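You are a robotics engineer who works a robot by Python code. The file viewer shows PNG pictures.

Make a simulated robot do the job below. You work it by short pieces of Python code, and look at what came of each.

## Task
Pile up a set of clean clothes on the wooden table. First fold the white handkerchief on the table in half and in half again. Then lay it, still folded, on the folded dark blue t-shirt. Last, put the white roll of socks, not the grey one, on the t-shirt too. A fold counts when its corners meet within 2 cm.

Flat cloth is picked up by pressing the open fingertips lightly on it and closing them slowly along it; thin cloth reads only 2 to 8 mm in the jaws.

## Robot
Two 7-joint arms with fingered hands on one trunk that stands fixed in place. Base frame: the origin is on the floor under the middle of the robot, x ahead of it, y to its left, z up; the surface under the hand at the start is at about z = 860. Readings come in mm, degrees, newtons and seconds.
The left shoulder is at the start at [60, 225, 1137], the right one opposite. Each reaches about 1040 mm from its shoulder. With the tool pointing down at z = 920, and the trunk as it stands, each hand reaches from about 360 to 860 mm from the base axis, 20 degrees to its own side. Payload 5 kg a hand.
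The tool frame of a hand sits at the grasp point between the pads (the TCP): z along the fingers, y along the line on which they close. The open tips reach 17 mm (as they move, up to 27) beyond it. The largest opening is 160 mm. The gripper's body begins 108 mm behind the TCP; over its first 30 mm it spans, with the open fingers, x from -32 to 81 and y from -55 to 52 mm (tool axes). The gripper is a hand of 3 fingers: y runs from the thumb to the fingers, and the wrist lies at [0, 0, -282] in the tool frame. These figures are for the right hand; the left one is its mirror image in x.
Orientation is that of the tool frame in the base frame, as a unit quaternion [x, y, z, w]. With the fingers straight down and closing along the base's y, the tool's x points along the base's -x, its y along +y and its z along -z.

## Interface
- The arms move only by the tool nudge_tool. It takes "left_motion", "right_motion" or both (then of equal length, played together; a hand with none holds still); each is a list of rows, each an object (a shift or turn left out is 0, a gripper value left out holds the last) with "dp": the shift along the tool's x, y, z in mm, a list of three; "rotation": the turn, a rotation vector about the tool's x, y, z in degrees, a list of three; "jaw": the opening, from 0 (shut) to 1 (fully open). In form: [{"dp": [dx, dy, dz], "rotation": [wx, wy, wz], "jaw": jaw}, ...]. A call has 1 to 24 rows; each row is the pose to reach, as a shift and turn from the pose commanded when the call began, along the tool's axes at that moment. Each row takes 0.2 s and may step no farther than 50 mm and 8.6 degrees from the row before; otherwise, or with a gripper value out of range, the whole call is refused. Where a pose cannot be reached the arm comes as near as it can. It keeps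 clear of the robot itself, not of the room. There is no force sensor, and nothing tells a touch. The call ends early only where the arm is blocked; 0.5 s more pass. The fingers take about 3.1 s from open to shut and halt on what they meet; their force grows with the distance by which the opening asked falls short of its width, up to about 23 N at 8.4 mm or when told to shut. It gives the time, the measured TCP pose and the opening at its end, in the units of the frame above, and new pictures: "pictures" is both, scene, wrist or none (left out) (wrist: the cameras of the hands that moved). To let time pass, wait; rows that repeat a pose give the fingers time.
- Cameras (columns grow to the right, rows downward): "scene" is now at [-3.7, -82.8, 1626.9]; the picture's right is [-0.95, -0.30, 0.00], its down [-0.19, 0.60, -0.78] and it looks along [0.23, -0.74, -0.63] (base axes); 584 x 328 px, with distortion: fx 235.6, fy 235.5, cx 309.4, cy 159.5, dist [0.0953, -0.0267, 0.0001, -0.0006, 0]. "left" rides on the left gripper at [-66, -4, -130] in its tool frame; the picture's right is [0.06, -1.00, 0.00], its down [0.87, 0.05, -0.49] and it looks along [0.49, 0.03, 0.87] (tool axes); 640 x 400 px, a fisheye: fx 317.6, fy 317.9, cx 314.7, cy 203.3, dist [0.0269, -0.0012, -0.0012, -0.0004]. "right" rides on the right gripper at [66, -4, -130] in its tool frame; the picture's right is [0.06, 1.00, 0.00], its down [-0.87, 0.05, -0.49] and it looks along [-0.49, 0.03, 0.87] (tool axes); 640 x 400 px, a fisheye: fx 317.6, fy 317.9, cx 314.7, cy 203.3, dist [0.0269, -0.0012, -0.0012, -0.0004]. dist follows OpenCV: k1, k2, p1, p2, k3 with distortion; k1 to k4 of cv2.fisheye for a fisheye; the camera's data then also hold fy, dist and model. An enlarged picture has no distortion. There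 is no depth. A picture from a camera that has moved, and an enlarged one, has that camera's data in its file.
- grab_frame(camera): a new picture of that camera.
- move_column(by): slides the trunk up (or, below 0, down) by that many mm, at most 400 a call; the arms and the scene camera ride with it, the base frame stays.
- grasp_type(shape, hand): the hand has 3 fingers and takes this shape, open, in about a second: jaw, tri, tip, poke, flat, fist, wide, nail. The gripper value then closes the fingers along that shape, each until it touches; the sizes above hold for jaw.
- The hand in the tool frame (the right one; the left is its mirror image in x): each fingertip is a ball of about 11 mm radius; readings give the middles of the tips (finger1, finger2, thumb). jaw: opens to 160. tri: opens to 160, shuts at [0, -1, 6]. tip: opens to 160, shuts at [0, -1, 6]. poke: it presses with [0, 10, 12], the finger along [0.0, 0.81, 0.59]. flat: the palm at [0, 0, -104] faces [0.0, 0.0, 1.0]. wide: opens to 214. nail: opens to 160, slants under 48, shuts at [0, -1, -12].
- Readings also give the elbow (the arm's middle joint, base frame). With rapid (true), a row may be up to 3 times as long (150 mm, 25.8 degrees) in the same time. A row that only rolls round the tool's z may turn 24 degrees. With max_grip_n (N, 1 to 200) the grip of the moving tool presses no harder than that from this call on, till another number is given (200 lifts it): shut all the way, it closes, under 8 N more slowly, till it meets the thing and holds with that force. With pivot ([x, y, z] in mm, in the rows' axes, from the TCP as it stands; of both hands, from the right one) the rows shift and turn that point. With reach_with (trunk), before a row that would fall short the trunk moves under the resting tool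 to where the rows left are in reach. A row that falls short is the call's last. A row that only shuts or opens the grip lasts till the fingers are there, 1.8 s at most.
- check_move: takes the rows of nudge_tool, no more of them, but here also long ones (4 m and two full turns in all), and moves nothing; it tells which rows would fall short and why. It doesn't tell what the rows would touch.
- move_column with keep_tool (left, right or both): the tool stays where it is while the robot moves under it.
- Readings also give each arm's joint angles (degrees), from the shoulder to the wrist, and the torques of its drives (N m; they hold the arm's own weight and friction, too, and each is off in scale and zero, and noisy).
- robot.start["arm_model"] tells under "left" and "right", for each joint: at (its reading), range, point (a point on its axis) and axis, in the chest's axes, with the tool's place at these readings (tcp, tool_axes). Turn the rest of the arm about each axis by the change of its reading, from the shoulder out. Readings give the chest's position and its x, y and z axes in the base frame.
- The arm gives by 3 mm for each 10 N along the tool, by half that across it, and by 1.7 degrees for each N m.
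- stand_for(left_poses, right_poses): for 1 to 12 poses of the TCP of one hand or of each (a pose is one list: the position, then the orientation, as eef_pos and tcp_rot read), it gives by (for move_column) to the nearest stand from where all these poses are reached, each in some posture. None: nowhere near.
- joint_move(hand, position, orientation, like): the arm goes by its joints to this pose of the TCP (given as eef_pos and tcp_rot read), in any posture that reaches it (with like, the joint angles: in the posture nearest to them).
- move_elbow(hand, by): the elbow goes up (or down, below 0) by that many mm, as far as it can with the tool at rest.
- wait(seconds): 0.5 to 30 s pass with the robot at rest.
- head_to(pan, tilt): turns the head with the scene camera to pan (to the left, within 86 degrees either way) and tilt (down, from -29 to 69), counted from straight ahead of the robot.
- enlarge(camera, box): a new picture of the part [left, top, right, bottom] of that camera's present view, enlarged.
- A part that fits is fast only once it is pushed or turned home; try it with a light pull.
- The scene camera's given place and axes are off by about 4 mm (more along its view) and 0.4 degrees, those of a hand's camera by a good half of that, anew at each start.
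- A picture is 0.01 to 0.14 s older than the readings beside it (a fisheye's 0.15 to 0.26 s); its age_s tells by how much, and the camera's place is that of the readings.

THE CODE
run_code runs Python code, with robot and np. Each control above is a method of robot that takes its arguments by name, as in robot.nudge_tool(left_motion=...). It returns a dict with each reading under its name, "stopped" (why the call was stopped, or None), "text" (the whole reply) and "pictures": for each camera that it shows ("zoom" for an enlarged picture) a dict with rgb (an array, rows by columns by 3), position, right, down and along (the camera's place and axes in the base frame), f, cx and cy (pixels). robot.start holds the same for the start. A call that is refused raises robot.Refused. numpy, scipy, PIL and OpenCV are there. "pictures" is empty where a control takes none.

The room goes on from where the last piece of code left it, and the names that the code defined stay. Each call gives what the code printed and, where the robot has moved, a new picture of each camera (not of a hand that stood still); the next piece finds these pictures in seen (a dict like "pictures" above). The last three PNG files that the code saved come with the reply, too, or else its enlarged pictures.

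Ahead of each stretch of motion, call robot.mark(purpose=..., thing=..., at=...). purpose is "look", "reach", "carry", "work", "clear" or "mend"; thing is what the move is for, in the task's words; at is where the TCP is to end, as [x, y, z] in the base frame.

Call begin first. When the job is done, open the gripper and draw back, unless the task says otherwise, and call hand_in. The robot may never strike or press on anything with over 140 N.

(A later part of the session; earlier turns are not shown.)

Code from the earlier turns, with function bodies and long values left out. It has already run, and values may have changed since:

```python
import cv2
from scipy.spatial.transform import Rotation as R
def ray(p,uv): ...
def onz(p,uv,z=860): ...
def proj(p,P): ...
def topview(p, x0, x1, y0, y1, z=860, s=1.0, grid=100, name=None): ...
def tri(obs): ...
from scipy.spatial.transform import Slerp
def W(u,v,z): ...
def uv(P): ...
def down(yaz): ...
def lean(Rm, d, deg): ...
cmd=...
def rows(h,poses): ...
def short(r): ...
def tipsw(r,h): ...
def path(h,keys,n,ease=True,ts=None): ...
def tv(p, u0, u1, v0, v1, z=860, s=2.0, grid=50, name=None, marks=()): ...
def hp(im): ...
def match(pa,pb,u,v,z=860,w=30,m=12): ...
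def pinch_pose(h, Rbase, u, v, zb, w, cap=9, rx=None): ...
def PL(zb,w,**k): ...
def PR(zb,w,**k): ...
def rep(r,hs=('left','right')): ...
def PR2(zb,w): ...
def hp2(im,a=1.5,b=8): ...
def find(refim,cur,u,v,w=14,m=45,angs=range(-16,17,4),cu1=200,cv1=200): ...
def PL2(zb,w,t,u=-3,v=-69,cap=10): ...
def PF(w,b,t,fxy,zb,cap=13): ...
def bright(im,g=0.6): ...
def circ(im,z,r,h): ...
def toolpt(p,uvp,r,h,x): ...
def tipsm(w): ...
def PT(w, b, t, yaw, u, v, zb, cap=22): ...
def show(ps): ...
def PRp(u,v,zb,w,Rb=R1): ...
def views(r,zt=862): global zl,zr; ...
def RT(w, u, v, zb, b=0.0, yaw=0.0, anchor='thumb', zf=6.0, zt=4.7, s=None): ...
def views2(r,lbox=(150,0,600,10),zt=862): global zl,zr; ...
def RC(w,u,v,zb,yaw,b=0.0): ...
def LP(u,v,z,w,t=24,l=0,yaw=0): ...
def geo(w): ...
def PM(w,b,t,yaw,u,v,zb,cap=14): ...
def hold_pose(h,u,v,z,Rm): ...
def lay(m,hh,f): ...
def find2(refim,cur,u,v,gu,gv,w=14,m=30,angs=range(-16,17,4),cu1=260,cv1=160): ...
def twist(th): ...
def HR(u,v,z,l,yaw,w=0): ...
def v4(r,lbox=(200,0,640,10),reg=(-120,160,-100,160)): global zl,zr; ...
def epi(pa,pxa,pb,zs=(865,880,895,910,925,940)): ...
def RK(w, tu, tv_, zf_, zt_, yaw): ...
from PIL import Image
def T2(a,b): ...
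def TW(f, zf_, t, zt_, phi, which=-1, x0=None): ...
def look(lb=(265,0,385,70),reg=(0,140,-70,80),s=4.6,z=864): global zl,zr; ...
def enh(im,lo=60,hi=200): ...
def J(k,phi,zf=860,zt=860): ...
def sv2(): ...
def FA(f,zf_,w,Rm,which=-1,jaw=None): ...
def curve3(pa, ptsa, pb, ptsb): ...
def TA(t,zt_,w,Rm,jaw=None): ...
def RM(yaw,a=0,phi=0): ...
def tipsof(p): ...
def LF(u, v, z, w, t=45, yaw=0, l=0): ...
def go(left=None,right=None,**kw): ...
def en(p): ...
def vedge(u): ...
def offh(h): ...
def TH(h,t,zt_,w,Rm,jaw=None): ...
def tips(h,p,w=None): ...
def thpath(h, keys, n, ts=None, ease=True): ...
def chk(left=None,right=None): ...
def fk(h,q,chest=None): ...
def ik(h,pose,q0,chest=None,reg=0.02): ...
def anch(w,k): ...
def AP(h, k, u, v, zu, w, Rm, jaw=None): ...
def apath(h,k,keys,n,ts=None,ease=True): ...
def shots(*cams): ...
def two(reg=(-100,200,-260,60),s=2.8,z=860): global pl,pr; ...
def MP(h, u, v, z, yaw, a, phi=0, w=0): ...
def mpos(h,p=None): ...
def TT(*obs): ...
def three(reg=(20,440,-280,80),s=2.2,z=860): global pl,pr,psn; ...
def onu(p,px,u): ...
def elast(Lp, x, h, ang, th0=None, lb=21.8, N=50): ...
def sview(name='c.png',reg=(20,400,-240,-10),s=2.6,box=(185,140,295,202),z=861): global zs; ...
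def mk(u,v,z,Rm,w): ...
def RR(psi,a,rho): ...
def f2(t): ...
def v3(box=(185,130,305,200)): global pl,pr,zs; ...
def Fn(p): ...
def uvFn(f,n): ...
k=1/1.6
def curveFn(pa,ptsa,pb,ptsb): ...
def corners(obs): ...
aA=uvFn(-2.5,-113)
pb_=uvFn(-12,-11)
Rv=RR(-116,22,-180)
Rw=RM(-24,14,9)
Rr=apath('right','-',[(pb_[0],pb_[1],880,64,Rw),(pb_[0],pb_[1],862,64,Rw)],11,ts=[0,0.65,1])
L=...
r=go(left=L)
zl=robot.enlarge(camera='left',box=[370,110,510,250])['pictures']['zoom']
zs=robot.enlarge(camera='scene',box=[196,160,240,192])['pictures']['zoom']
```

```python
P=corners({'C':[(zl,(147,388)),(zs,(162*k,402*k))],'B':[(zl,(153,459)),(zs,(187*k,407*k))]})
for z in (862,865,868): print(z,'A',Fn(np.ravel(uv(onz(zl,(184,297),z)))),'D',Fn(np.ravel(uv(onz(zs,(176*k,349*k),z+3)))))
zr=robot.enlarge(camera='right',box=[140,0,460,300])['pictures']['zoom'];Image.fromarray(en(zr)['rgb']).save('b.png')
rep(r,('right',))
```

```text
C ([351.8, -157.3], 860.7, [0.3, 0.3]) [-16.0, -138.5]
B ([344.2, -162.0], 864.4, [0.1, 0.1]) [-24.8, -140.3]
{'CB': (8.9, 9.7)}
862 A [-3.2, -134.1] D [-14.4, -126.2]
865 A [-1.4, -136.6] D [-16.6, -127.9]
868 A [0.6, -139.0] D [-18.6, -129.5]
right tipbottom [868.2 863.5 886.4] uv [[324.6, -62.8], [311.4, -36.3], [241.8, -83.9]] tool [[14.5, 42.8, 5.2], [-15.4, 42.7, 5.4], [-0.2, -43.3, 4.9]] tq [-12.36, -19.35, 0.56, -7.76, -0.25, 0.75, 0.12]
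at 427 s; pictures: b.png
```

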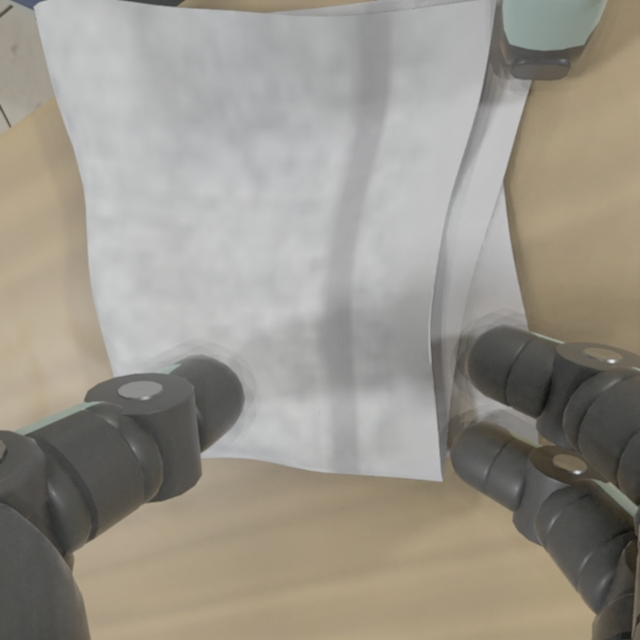

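```python
b0=uvFn(-24,-140)
L=apath('left','t',[(356,-141,878,104,Rv),(b0[0]+4,b0[1]+8,890,104,Rv)],6,ts=[0,0.5,1])
r=go(left=L);rep(r,('left',))
zl=robot.enlarge(camera='left',box=[360,110,500,250])['pictures']['zoom'];Image.fromarray(en(zl)['rgb']).save('a.png')
zr=robot.enlarge(camera='right',box=[140,0,460,300])['pictures']['zoom'];Image.fromarray(en(zr)['rgb']).save('b.png')
zs=robot.enlarge(camera='scene',box=[196,166,236,192])['pictures']['zoom'];Image.fromarray(cv2.resize(enh(zs['rgb']),None,fx=1.6,fy=1.6,interpolation=cv2.INTER_CUBIC)).save('c.png')
```

```text
left max step 7.4 0.0
left err [-0.9  0.8  2. ] [-0.  -0.1  0.2] width 103.6
left tipbottom [842.  842.4 890.9] uv [[414.5, -252.0], [386.3, -264.1], [349.3, -152.8]] tool [[-15.3, 63.5, 6.5], [15.3, 62.0, 6.5], [0.0, -64.0, 5.3]] tq [-8.51, -24.34, 10.1, -3.02, -0.1, -0.52, -0.29]
at 429 s; pictures: scene, left, a.png, b.png, c.png
```

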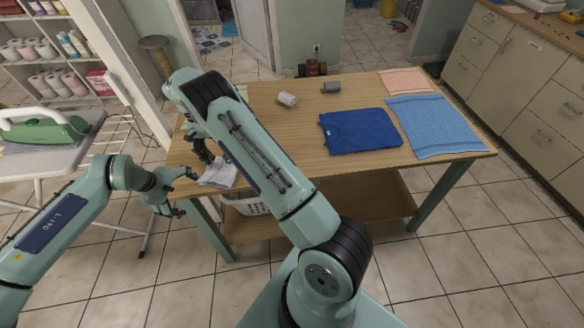

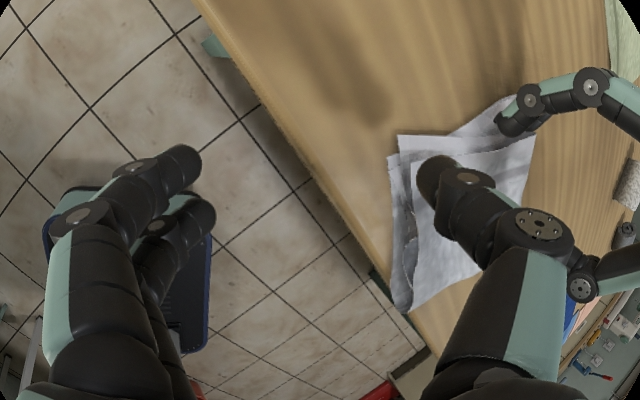

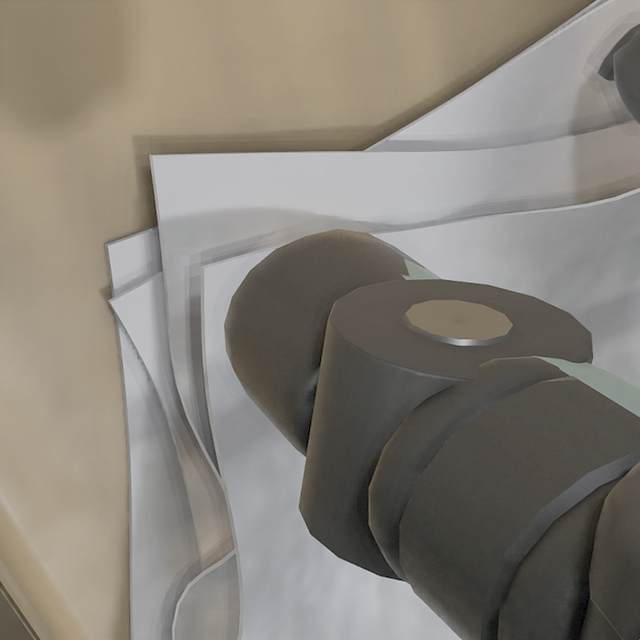

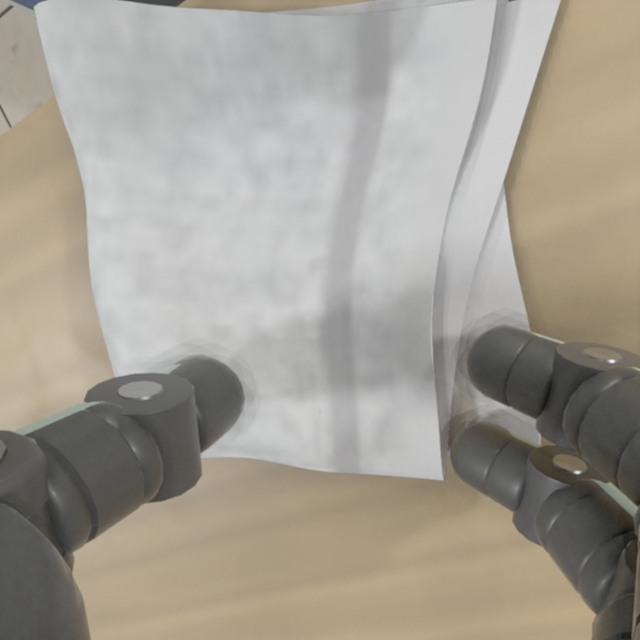

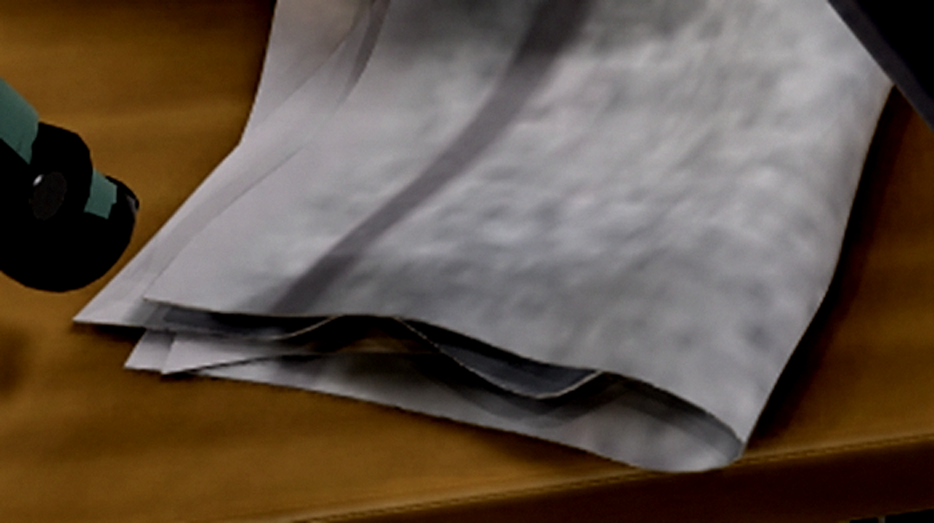

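```python
P=corners({'C':[(zl,(105,243)),(zs,(124*k,367*k))],'B':[(zl,(108,300)),(zs,(160*k,374*k))],'A':[(zl,(150,155)),(zs,(73*k,321*k))],'D':[(zl,(202,265)),(zs,(143*k,299*k))]})
for nm,pts,z in (('C edge',[(105,243),(120,330),(130,450),(131,600)],861.5),('B edge',[(108,300),(160,385),(195,460),(200,560)],865),('A edge',[(150,155),(162,300),(185,410),(222,480)],866),('D edge',[(202,265),(205,380),(218,470),(238,560)],873)):
    print(nm,[Fn(q) for q in uv(onz(zl,np.array(pts,float),z))])
```

```text
C ([351.1, -160.2], 862.8, [1.3, 1.3]) [-17.7, -141.0]
B ([343.5, -164.1], 864.5, [1.2, 1.2]) [-26.2, -142.0]
A ([360.9, -150.2], 865.6, [1.2, 1.2]) [-5.0, -135.1]
D ([345.2, -152.4], 873.0, [1.1, 1.1]) [-20.4, -131.6]
{'CB': (8.5, 8.7), 'CA': (14.0, 14.3), 'CD': (9.8, 14.1), 'BA': (22.3, 22.3), 'BD': (11.8, 14.6), 'AD': (15.9, 17.5)}
C edge [[-18.1, -141.7], [-33.4, -139.5], [-56.4, -138.1], [-88.5, -138.5]]
B edge [[-25.5, -143.7], [-43.5, -134.6], [-60.5, -127.8], [-82.3, -126.4]]
A edge [[-4.6, -136.9], [-28.0, -134.9], [-49.1, -130.6], [-65.9, -123.0]]
D edge [[-20.2, -133.1], [-39.7, -132.2], [-57.3, -129.4], [-77.7, -124.8]]
at 429 s; pictures: none, as the robot has not moved
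```

```python
L=apath('left','t',[(*uvFn(6,-131),884,104,Rv),(*uvFn(10,-129),866,104,Rv),(*uvFn(7,-129),861.3,104,Rv)],7,ts=[0,0.45,0.82,1])+[AP('left','t',*uvFn(7-13*t,-129),861.3,104,Rv) for t in (0.15,0.35,0.55,0.75,0.9,1)]
r=go(left=L);rep(r,('left',))
zl=robot.enlarge(camera='left',box=[370,110,510,250])['pictures']['zoom'];Image.fromarray(en(zl)['rgb']).save('a.png')
zr=robot.enlarge(camera='right',box=[140,0,460,300])['pictures']['zoom'];Image.fromarray(en(zr)['rgb']).save('b.png')
zs=robot.enlarge(camera='scene',box=[196,166,236,192])['pictures']['zoom'];Image.fromarray(cv2.resize(enh(zs['rgb']),None,fx=1.6,fy=1.6,interpolation=cv2.INTER_CUBIC)).save('c.png')
```

```text
left max step 9.8 0.0
left err [-0.8 -0.2  1.9] [-0.  -0.   0.2] width 103.6
left tipbottom [813.1 813.7 862.1] uv [[422.8, -242.6], [394.7, -254.6], [357.7, -143.3]] tool [[-15.3, 63.5, 6.5], [15.3, 62.0, 6.5], [0.0, -64.0, 5.3]] tq [-7.62, -23.97, 9.23, -2.22, -0.23, -0.72, -0.12]
at 432 s; pictures: scene, left, a.png, b.png, c.png
```

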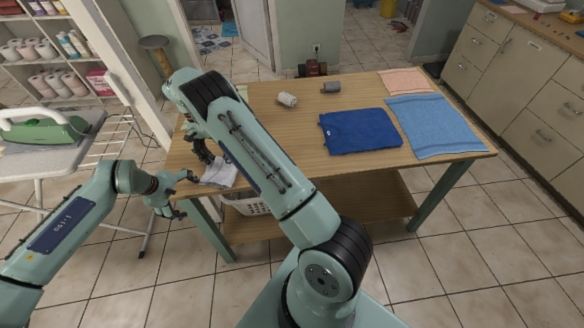

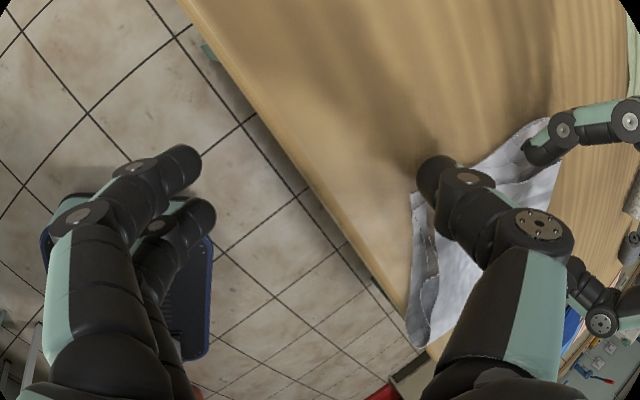

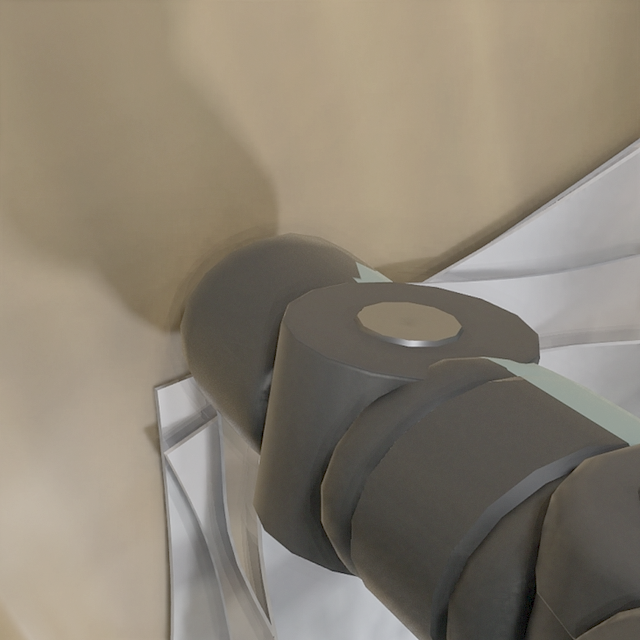

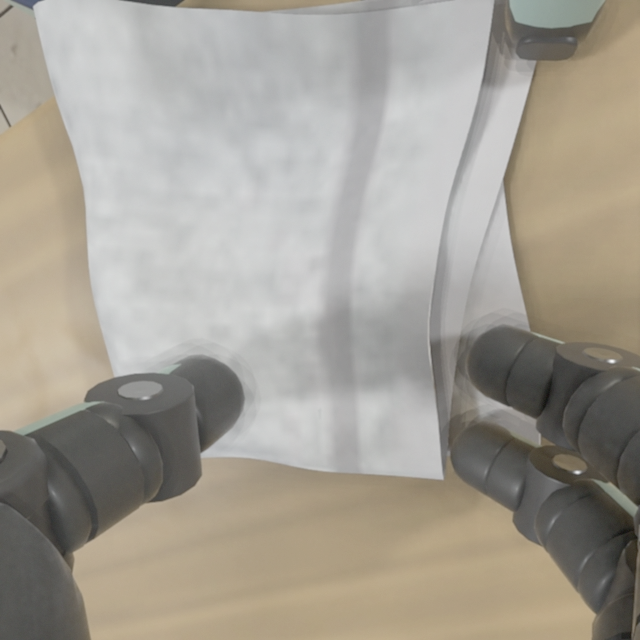

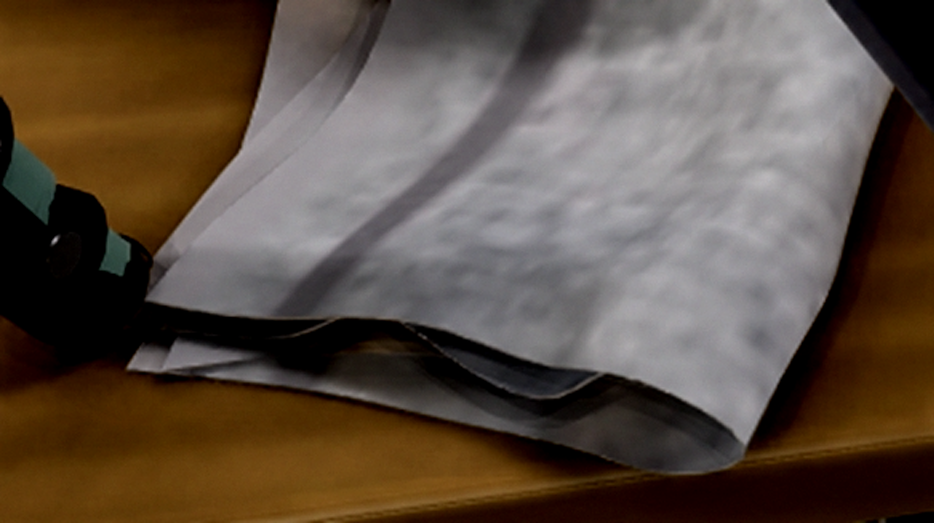

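```python
L=[AP('left','t',*uvFn(-5.5,-130),z,104,Rv) for z in (860.3,859.2)]+[AP('left','t',*uvFn(-5.5-8*t,-130),859.2+1.2*t,104,Rv) for t in (0.15,0.4,0.65,0.85,1)]
r=go(left=L);rep(r,('left',))
zl=robot.enlarge(camera='left',box=[370,110,510,250])['pictures']['zoom'];Image.fromarray(en(zl)['rgb']).save('a.png')
zr=robot.enlarge(camera='right',box=[140,0,460,300])['pictures']['zoom'];Image.fromarray(en(zr)['rgb']).save('b.png')
zs=robot.enlarge(camera='scene',box=[196,166,236,192])['pictures']['zoom'];Image.fromarray(cv2.resize(enh(zs['rgb']),None,fx=1.6,fy=1.6,interpolation=cv2.INTER_CUBIC)).save('c.png')
```

```text
left err [-1.   1.1  2.9] [-0.  -0.   0.2] width 103.8
left tipbottom [813.2 813.8 862.2] uv [[416.9, -247.3], [388.7, -259.4], [351.8, -148.1]] tool [[-15.3, 63.5, 6.5], [15.3, 62.0, 6.5], [0.0, -64.0, 5.3]] tq [-8.68, -23.97, 9.91, -2.26, -0.06, -0.58, -0.21]
at 434 s; pictures: scene, left, a.png, b.png, c.png
```

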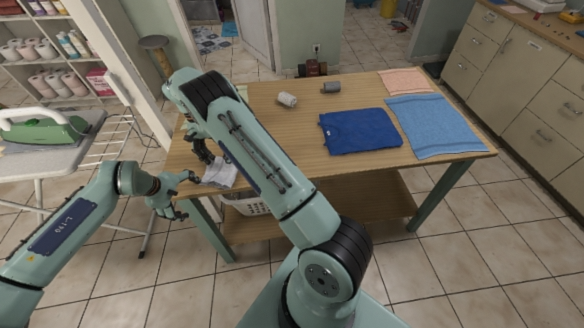

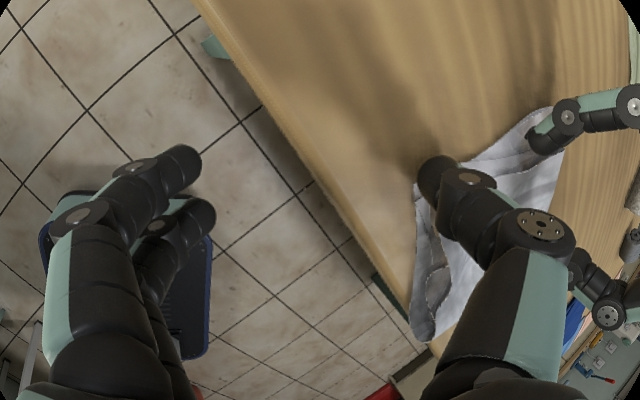

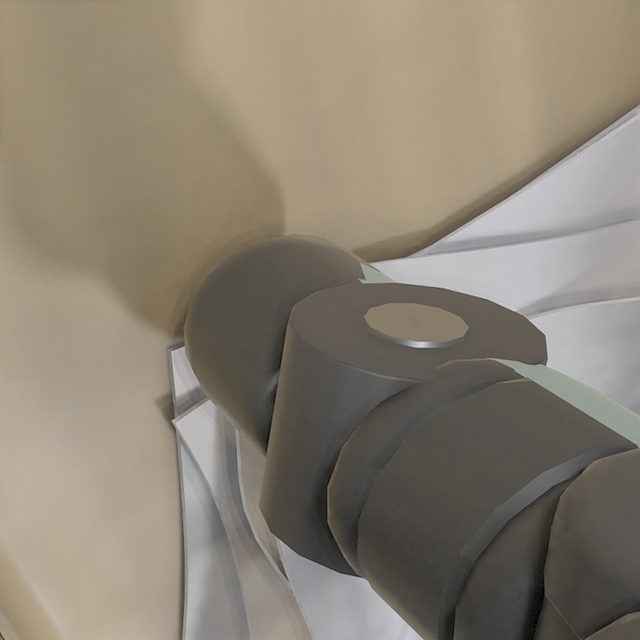

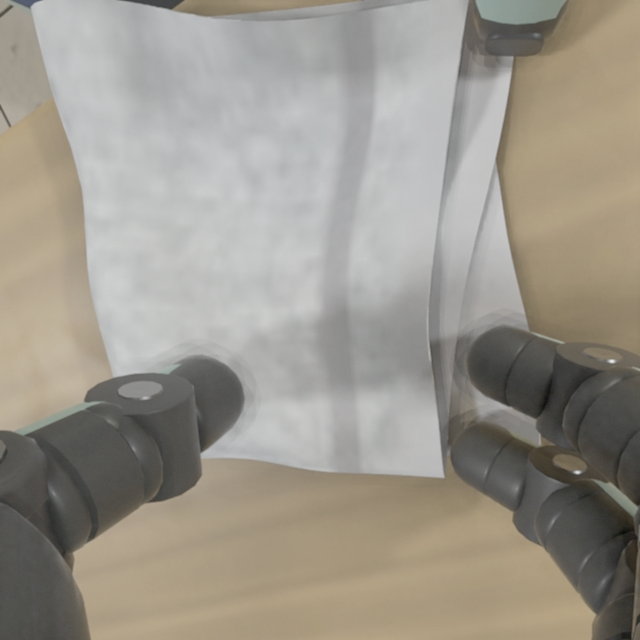

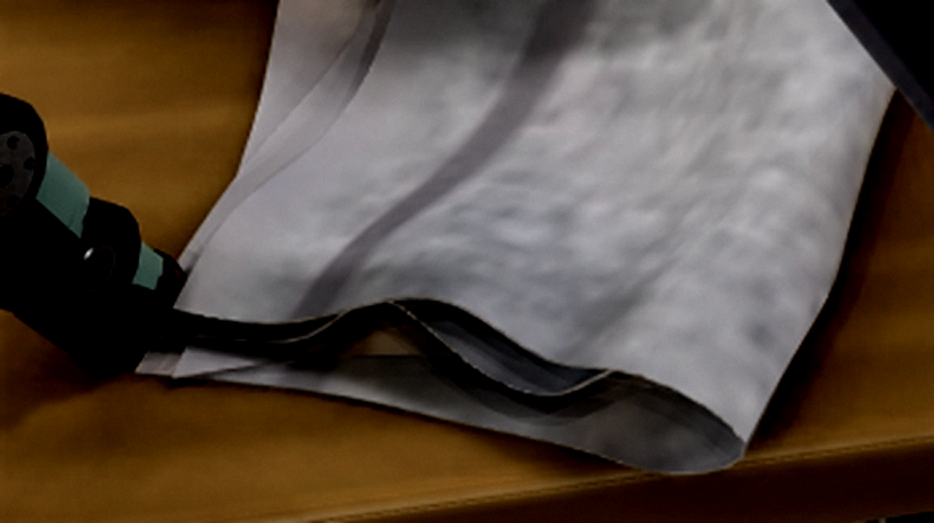

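```python
L=apath('left','t',[(*uvFn(-13,-130),876,104,Rv),(*uvFn(-24,-130),892,104,Rv)],6,ts=[0,0.5,1])
r=go(left=L);rep(r,('left',))
zl=robot.enlarge(camera='left',box=[360,110,500,250])['pictures']['zoom'];Image.fromarray(en(zl)['rgb']).save('a.png')
zs=robot.enlarge(camera='scene',box=[196,166,236,192])['pictures']['zoom'];Image.fromarray(cv2.resize(enh(zs['rgb']),None,fx=1.6,fy=1.6,interpolation=cv2.INTER_CUBIC)).save('c.png')
```

```text
left max step 7.4 0.0
left err [-2.   1.8  0.7] [-0.  -0.1  0.2] width 103.8
left tipbottom [842.7 843.1 891.6] uv [[406.8, -252.2], [378.7, -264.3], [341.7, -153.0]] tool [[-15.3, 63.5, 6.5], [15.3, 62.0, 6.5], [0.0, -64.0, 5.3]] tq [-8.17, -24.67, 10.75, -1.81, -0.06, -0.57, -0.26]
at 436 s; pictures: scene, left, a.png, c.png
```

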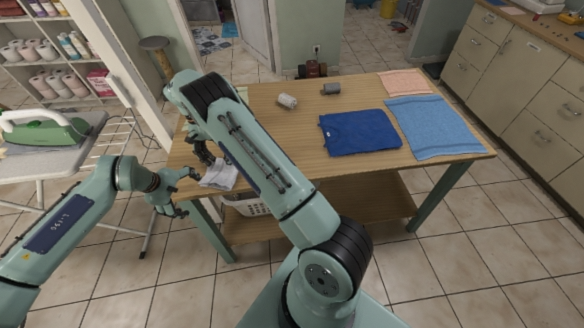

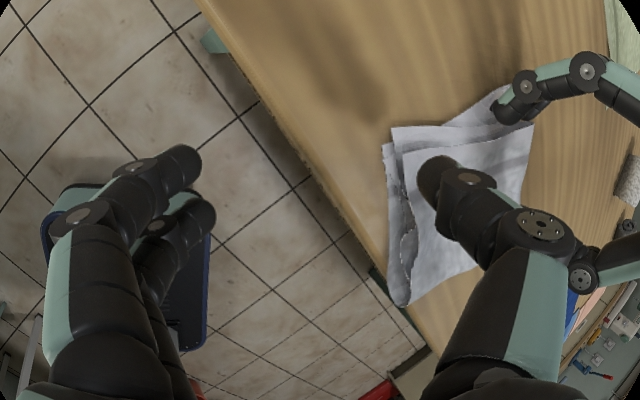

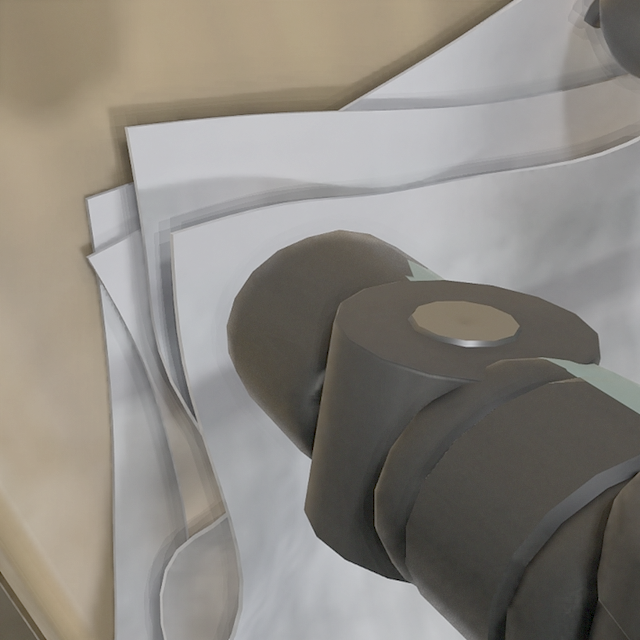

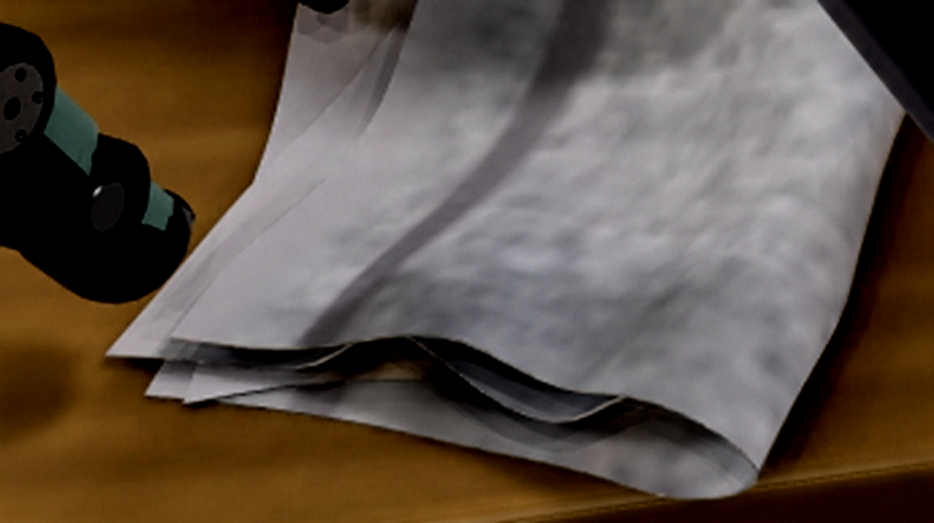

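```python
P=corners({'C':[(zl,(85,196)),(zs,(145*k,395*k))],'B':[(zl,(86,257)),(zs,(182*k,403*k))],'A':[(zl,(126,127)),(zs,(106*k,354*k))],'D':[(zl,(171,232)),(zs,(169*k,338*k))]})
print(r['chest position'],zs['position'])
```

```text
C ([351.3, -158.1], 860.5, [0.5, 0.5]) [-16.7, -139.1]
B ([343.4, -162.2], 862.1, [0.6, 0.6]) [-25.6, -140.2]
A ([358.7, -149.7], 863.6, [0.5, 0.5]) [-6.9, -133.9]
D ([344.3, -152.6], 870.5, [0.4, 0.4]) [-21.4, -131.5]
{'CB': (8.9, 9.0), 'CA': (11.2, 11.6), 'CD': (8.9, 13.4), 'BA': (19.8, 19.8), 'BD': (9.6, 12.8), 'AD': (14.7, 16.2)}
[0.3, -0.7, 1147.3] [  14.7  -63.7 1621.3]
at 436 s; pictures: none, as the robot has not moved
```

```python
Rx=RM(-105,-3,10)
midR=Slerp([0,1],R.concatenate([cmd['right'][1],Rx]))
m0=mpos('right');print(m0,Fn(m0))
kf=AP('right','t',*uvFn(-58,-113),896,110,Rx)
Rr=path('right',[AP('right','m',*uvFn(-50,-20),902,72,midR(0.12)),AP('right','m',*uvFn(-62,-22),912,100,midR(0.78)),kf],15,ts=[0,0.15,0.72,1],ease=False)
Rv2=RR(-116,22,-180)*R.from_rotvec([0,np.radians(7),0])
print('left lean',Fn(np.ravel(uv(W(318,-22,0)-Rv2.apply([0,0,100])))),Fn(np.ravel(uv(W(318,-22,0)-Rv.apply([0,0,100])))))
L=apath('left','t',[(*uvFn(-6.5,-130),880,104,Rv2)],15)
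print([(Fn(t),t[2]) for t in tips('right',kf)],tips('left',L[-1]))
x=chk(left=L[2::3],right=Rr[2::3])
```

```text
[279.2 -66.6 886.3] [-52.0, -28.1]
right max step 15.7 6.4
left lean [15.7, -35.9] [3.5, -37.3]
left max step 1.8 0.6
[([-30.5, 16.7], np.float64(904.3)), ([-59.8, 19.8], np.float64(899.1)), ([-58.0, -113.0], np.float64(896.0))] [[ 395.7 -257.6  833.4]
 [ 421.9 -243.3  830. ]
 [ 357.7 -146.   880. ]]
every row is in reach
left fingertips at the last pose, as now bent (base frame): [[639.0, -130.0, 842.0], [610.0, -139.0, 845.0], [660.0, -246.0, 892.0]]
right fingertips at the last pose, as now bent (base frame): [[682.0, -369.0, 915.0], [656.0, -383.0, 910.0], [629.0, -301.0, 909.0]]
at 436 s; pictures: scene
```

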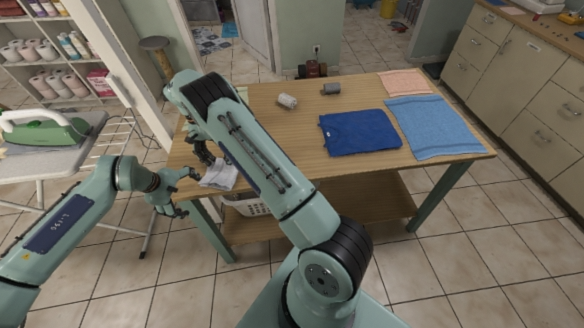

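```python
robot.mark(purpose='work',thing='white handkerchief (match the corners)',at=kf[0].tolist())
r=go(left=L,right=Rr);rep(r)
L=apath('left','t',[(*uvFn(-7,-130),859.4,104,Rv2)],4)+[AP('left','t',*uvFn(-7-8*t,-130),859.4+1.6*t,104,Rv2) for t in (0.15,0.4,0.65,0.85,1)]
r=go(left=L);rep(r,('left',))
zr=robot.enlarge(camera='right',box=[40,40,340,340])['pictures']['zoom'];Image.fromarray(en(zr)['rgb']).save('b.png')
zl=robot.enlarge(camera='left',box=[330,120,560,350])['pictures']['zoom'];Image.fromarray(en(zl)['rgb']).save('a.png')
zs=robot.enlarge(camera='scene',box=[196,166,236,192])['pictures']['zoom'];Image.fromarray(cv2.resize(enh(zs['rgb']),None,fx=1.6,fy=1.6,interpolation=cv2.INTER_CUBIC)).save('c.png')
```

```text
left err [-2.4  1.   2.4] [-0.3 -0.2  0.4] width 103.8
right err [-0.  -1.6  1.3] [-0.   0.2 -0.1] width 107.7
left tipbottom [830.3 834.3 881.5] uv [[421.6, -245.2], [394.2, -258.3], [357.4, -146.4]] tool [[-15.3, 63.5, 6.5], [15.3, 62.0, 6.5], [0.0, -64.0, 5.3]] tq [-8.44, -25.23, 9.3, -2.01, 0.05, -0.52, -0.18]
right tipbottom [903.4 900.1 896.7] uv [[282.1, -16.6], [253.8, -24.8], [302.1, -148.9]] tool [[14.8, 65.6, 7.6], [-14.8, 64.9, 5.8], [-0.1, -67.5, 4.9]] tq [-10.71, -13.57, -1.5, -7.57, -0.12, 0.19, 0.03]
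left max step 6.1 0.0
left err [-0.8  0.3  2.4] [-0.1 -0.2  0.5] width 103.8
left tipbottom [811.4 815.4 862.4] uv [[414.3, -246.8], [386.8, -259.8], [350.3, -147.8]] tool [[-15.3, 63.5, 6.5], [15.3, 62.0, 6.5], [0.0, -64.0, 5.3]] tq [-8.22, -26.13, 9.5, -1.55, 0.0, -0.48, -0.06]
at 441 s; pictures: scene, right, left, b.png, a.png, c.png
```

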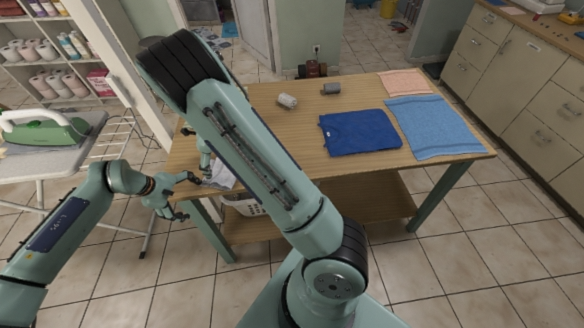

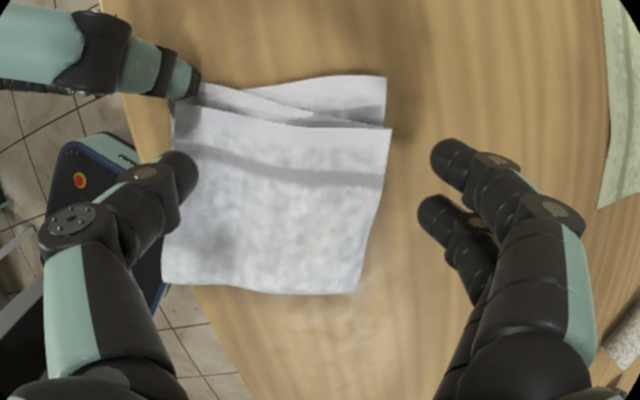

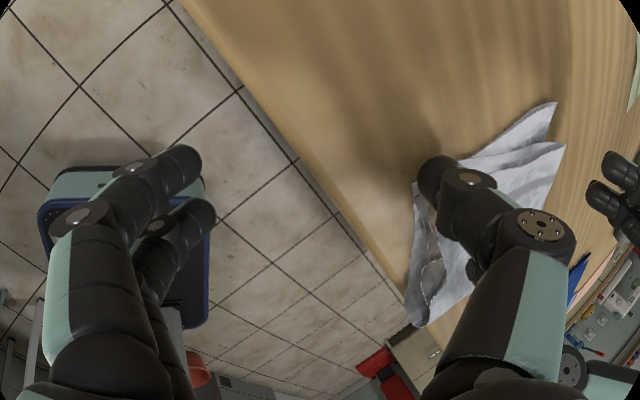

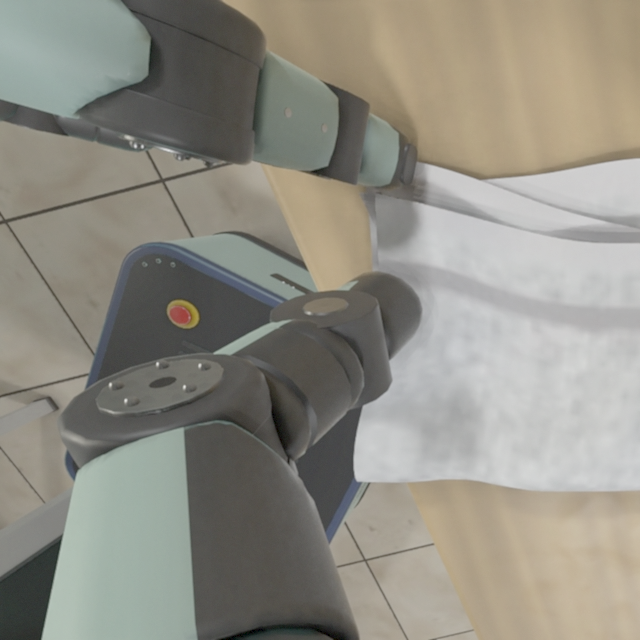

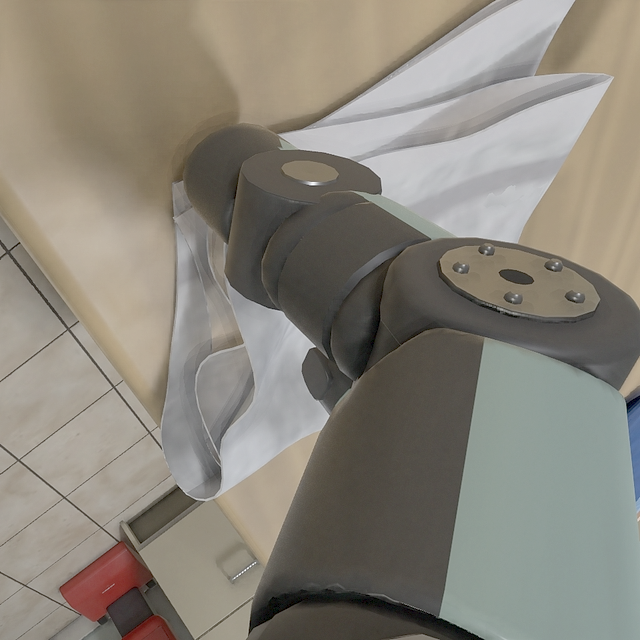

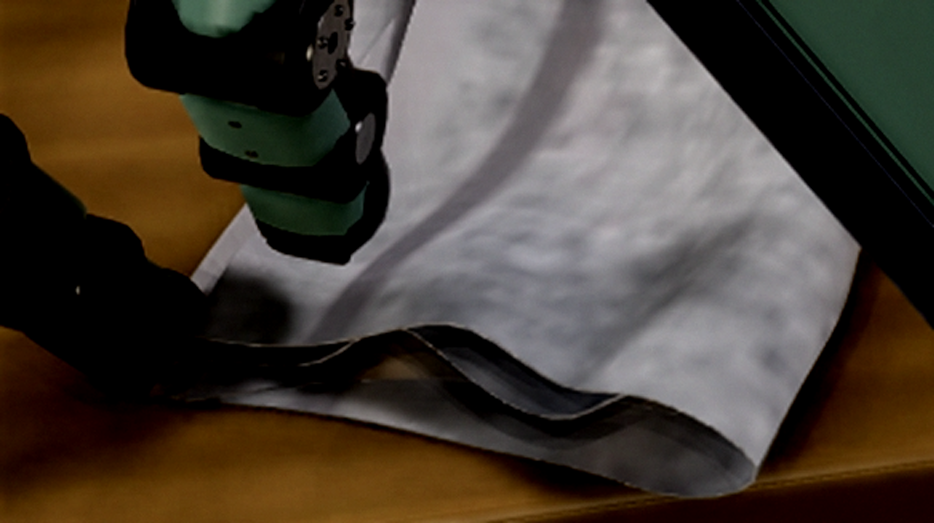

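```python
Rr=apath('right','t',[(*uvFn(-53,-116),876,110,Rx),(*uvFn(-57,-116),870.5,110,Rx),(*uvFn(-98,-116),870.5,110,Rx)],12,ts=[0,0.25,0.42,1],ease=False)
r=go(right=Rr);rep(r,('right',))
L=apath('left','t',[(*uvFn(-14,-131),878,104,Rv2),(*uvFn(-20,-160),905,104,Rv2)],7,ts=[0,0.45,1])
robot.mark(purpose='clear',thing='white handkerchief',at=L[-1][0].tolist())
r=go(left=L);rep(r,('left',))
zl=robot.enlarge(camera='left',box=[340,90,520,270])['pictures']['zoom'];Image.fromarray(en(zl)['rgb']).save('a.png')
zr=robot.enlarge(camera='right',box=[120,0,420,300])['pictures']['zoom'];Image.fromarray(en(zr)['rgb']).save('b.png')
zs=robot.enlarge(camera='scene',box=[196,166,236,192])['pictures']['zoom'];Image.fromarray(cv2.resize(enh(zs['rgb']),None,fx=1.6,fy=1.6,interpolation=cv2.INTER_CUBIC)).save('c.png')
```

```text
right max step 9.0 0.0
right err [0.4 0.5 1.3] [0.2 0.3 0. ] width 107.7
right tipbottom [877.7 874.3 871.5] uv [[247.7, -34.7], [219.4, -42.8], [267.4, -167.0]] tool [[14.8, 65.6, 7.6], [-14.8, 64.9, 5.8], [-0.1, -67.5, 4.9]] tq [-10.81, -12.76, -0.6, -5.97, 0.0, -0.04, 0.17]
left max step 12.6 0.0
left err [-2.2  0.1  1.8] [-0.1 -0.4  0.3] width 103.8
left tipbottom [854.8 858.7 905.9] uv [[419.2, -277.1], [391.8, -290.3], [354.7, -178.5]] tool [[-15.3, 63.5, 6.5], [15.3, 62.0, 6.5], [0.0, -64.0, 5.3]] tq [-8.38, -24.24, 10.14, -2.53, 0.06, -0.47, -0.07]
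at 446 s; pictures: scene, right, left, a.png, b.png, c.png
```

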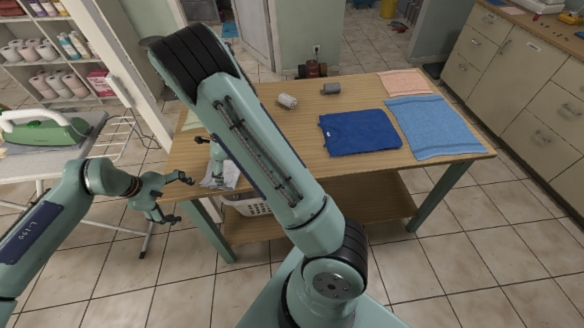

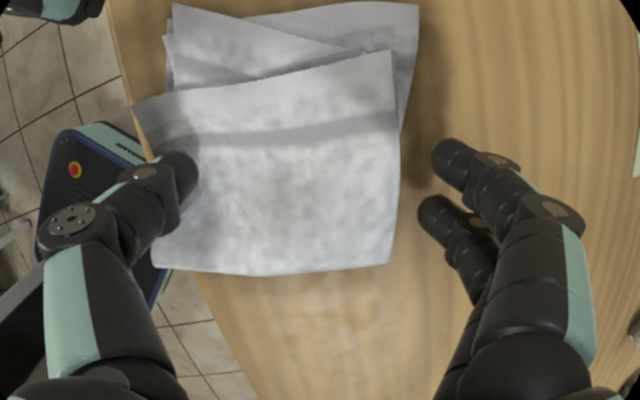

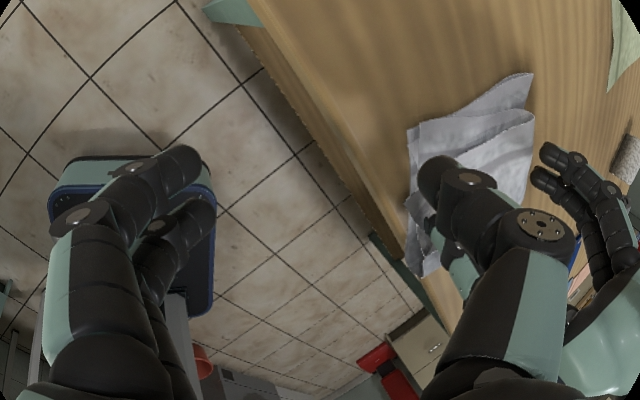

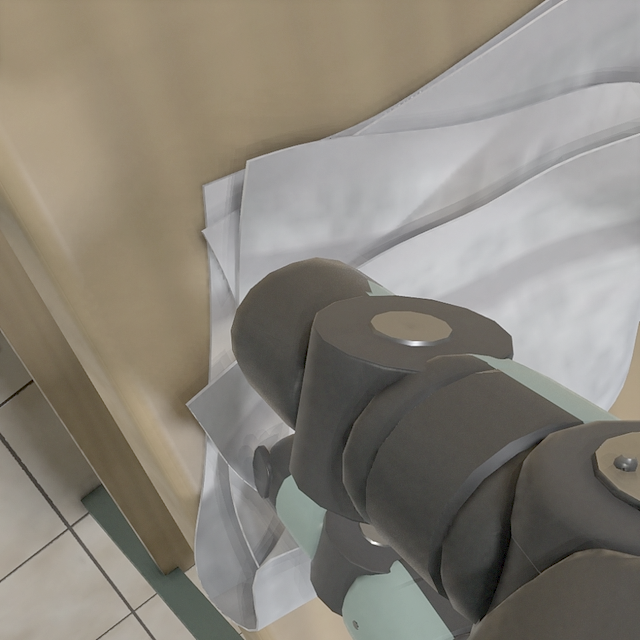

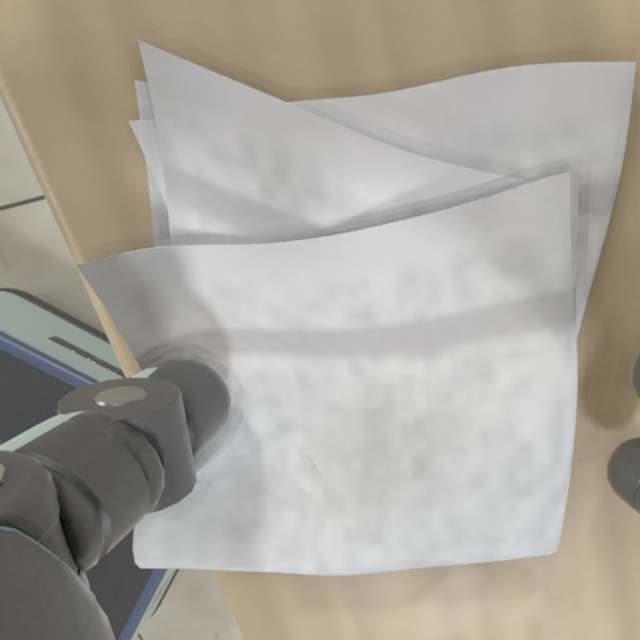

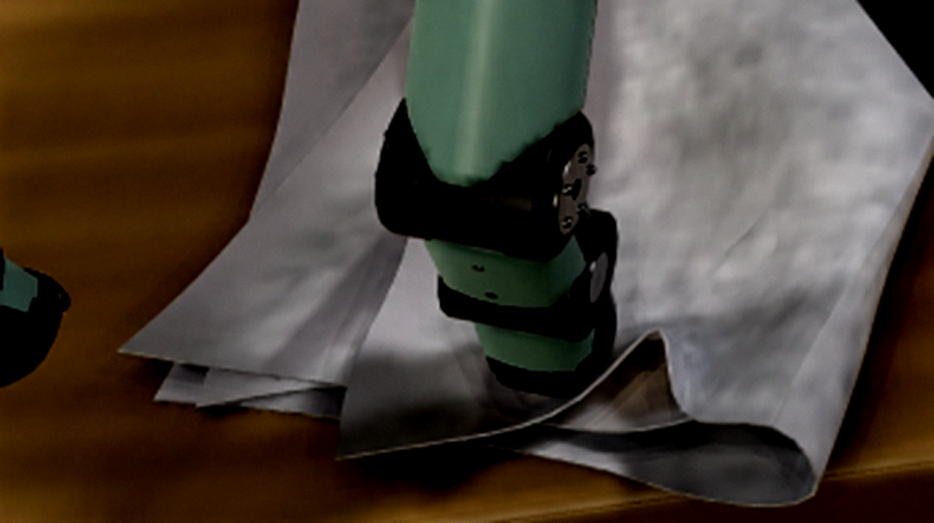

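```python
P=corners({'C':[(zl,(202,185)),(zs,(153*k,400*k)),(zr,(134,80))],'B':[(zl,(201,232)),(zs,(194*k,407*k)),(zr,(129,120))],'A':[(zl,(246,161)),(zs,(117*k,351*k)),(zr,(138,41))],'D':[(zl,(186,404)),(zs,(335*k,460*k)),(zr,(79,265))]})
t=TT((zl,(534*0+660,0)),(zr,(570,172))) if False else None
print('Et',Fn(np.ravel(uv(onz(zr,(570,172),876)))),'Eb',Fn(np.ravel(uv(onz(zr,(635,62),863)))),'K',Fn(np.ravel(uv(onz(zr,(556,552),872)))))
```

```text
C ([350.1, -160.3], 861.5, [1.9, 1.2, 2.1]) [-18.6, -140.7]
B ([341.2, -164.6], 863.4, [2.2, 1.2, 2.1]) [-28.5, -141.6]
A ([354.9, -153.7], 869.4, [2.0, 1.0, 2.2]) [-11.8, -136.3]
D ([309.3, -187.2], 872.8, [1.7, 0.8, 1.5]) [-66.3, -151.6]
{'CB': (9.9, 10.1), 'CA': (8.2, 11.4), 'CD': (48.9, 50.2), 'BA': (17.5, 18.5), 'BD': (39.1, 40.2), 'AD': (56.6, 56.7)}
Et [-21.0, -23.4] Eb [10.5, -8.8] K [-136.1, 2.1]
at 446 s; pictures: none, as the robot has not moved
```

```python
L=apath('left','t',[(*uvFn(-9,-135),886,104,Rv2),(*uvFn(-11,-132),871,104,Rv2),(*uvFn(-15.5,-133),865.5,104,Rv2),(*uvFn(-16,-133),861.5,104,Rv2)],12,ts=[0,0.38,0.6,0.85,1],ease=False)
robot.mark(purpose='mend',thing='white handkerchief (bring the top corner back)',at=AP('right','t',*uvFn(-58,-116),870.5,110,Rx)[0].tolist())
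r=go(left=L);rep(r,('left',))
Rr=apath('right','t',[(*uvFn(-62,-116),870.5,110,Rx)],9)
r=go(right=Rr);rep(r,('right',))
zl=robot.enlarge(camera='left',box=[340,110,520,290])['pictures']['zoom'];Image.fromarray(en(zl)['rgb']).save('a.png')
zr=robot.enlarge(camera='right',box=[120,20,420,320])['pictures']['zoom'];Image.fromarray(en(zr)['rgb']).save('b.png')
zs=robot.enlarge(camera='scene',box=[196,166,236,192])['pictures']['zoom'];Image.fromarray(cv2.resize(enh(zs['rgb']),None,fx=1.6,fy=1.6,interpolation=cv2.INTER_CUBIC)).save('c.png')
```

```text
left max step 9.5 0.0
left err [-1.8  0.8  2. ] [-0.3 -0.2  0.4] width 103.8
left tipbottom [811.4 815.4 862.6] uv [[413.9, -250.8], [386.6, -264.0], [349.8, -152.0]] tool [[-15.3, 63.5, 6.5], [15.3, 62.0, 6.5], [0.0, -64.0, 5.3]] tq [-7.75, -25.2, 9.81, -1.18, 0.01, -0.55, -0.01]
right max step 5.0 0.0
right err [ 0.8 -0.5 -0.1] [0.1 0.4 0. ] width 107.7
right tipbottom [876.2 872.9 870.1] uv [[281.0, -21.1], [252.7, -29.2], [300.7, -153.5]] tool [[14.8, 65.6, 7.6], [-14.8, 64.9, 5.8], [-0.1, -67.5, 4.9]] tq [-10.22, -14.49, -0.7, -6.37, 0.03, -0.15, 0.08]
at 451 s; pictures: scene, right, left, a.png, b.png, c.png
```

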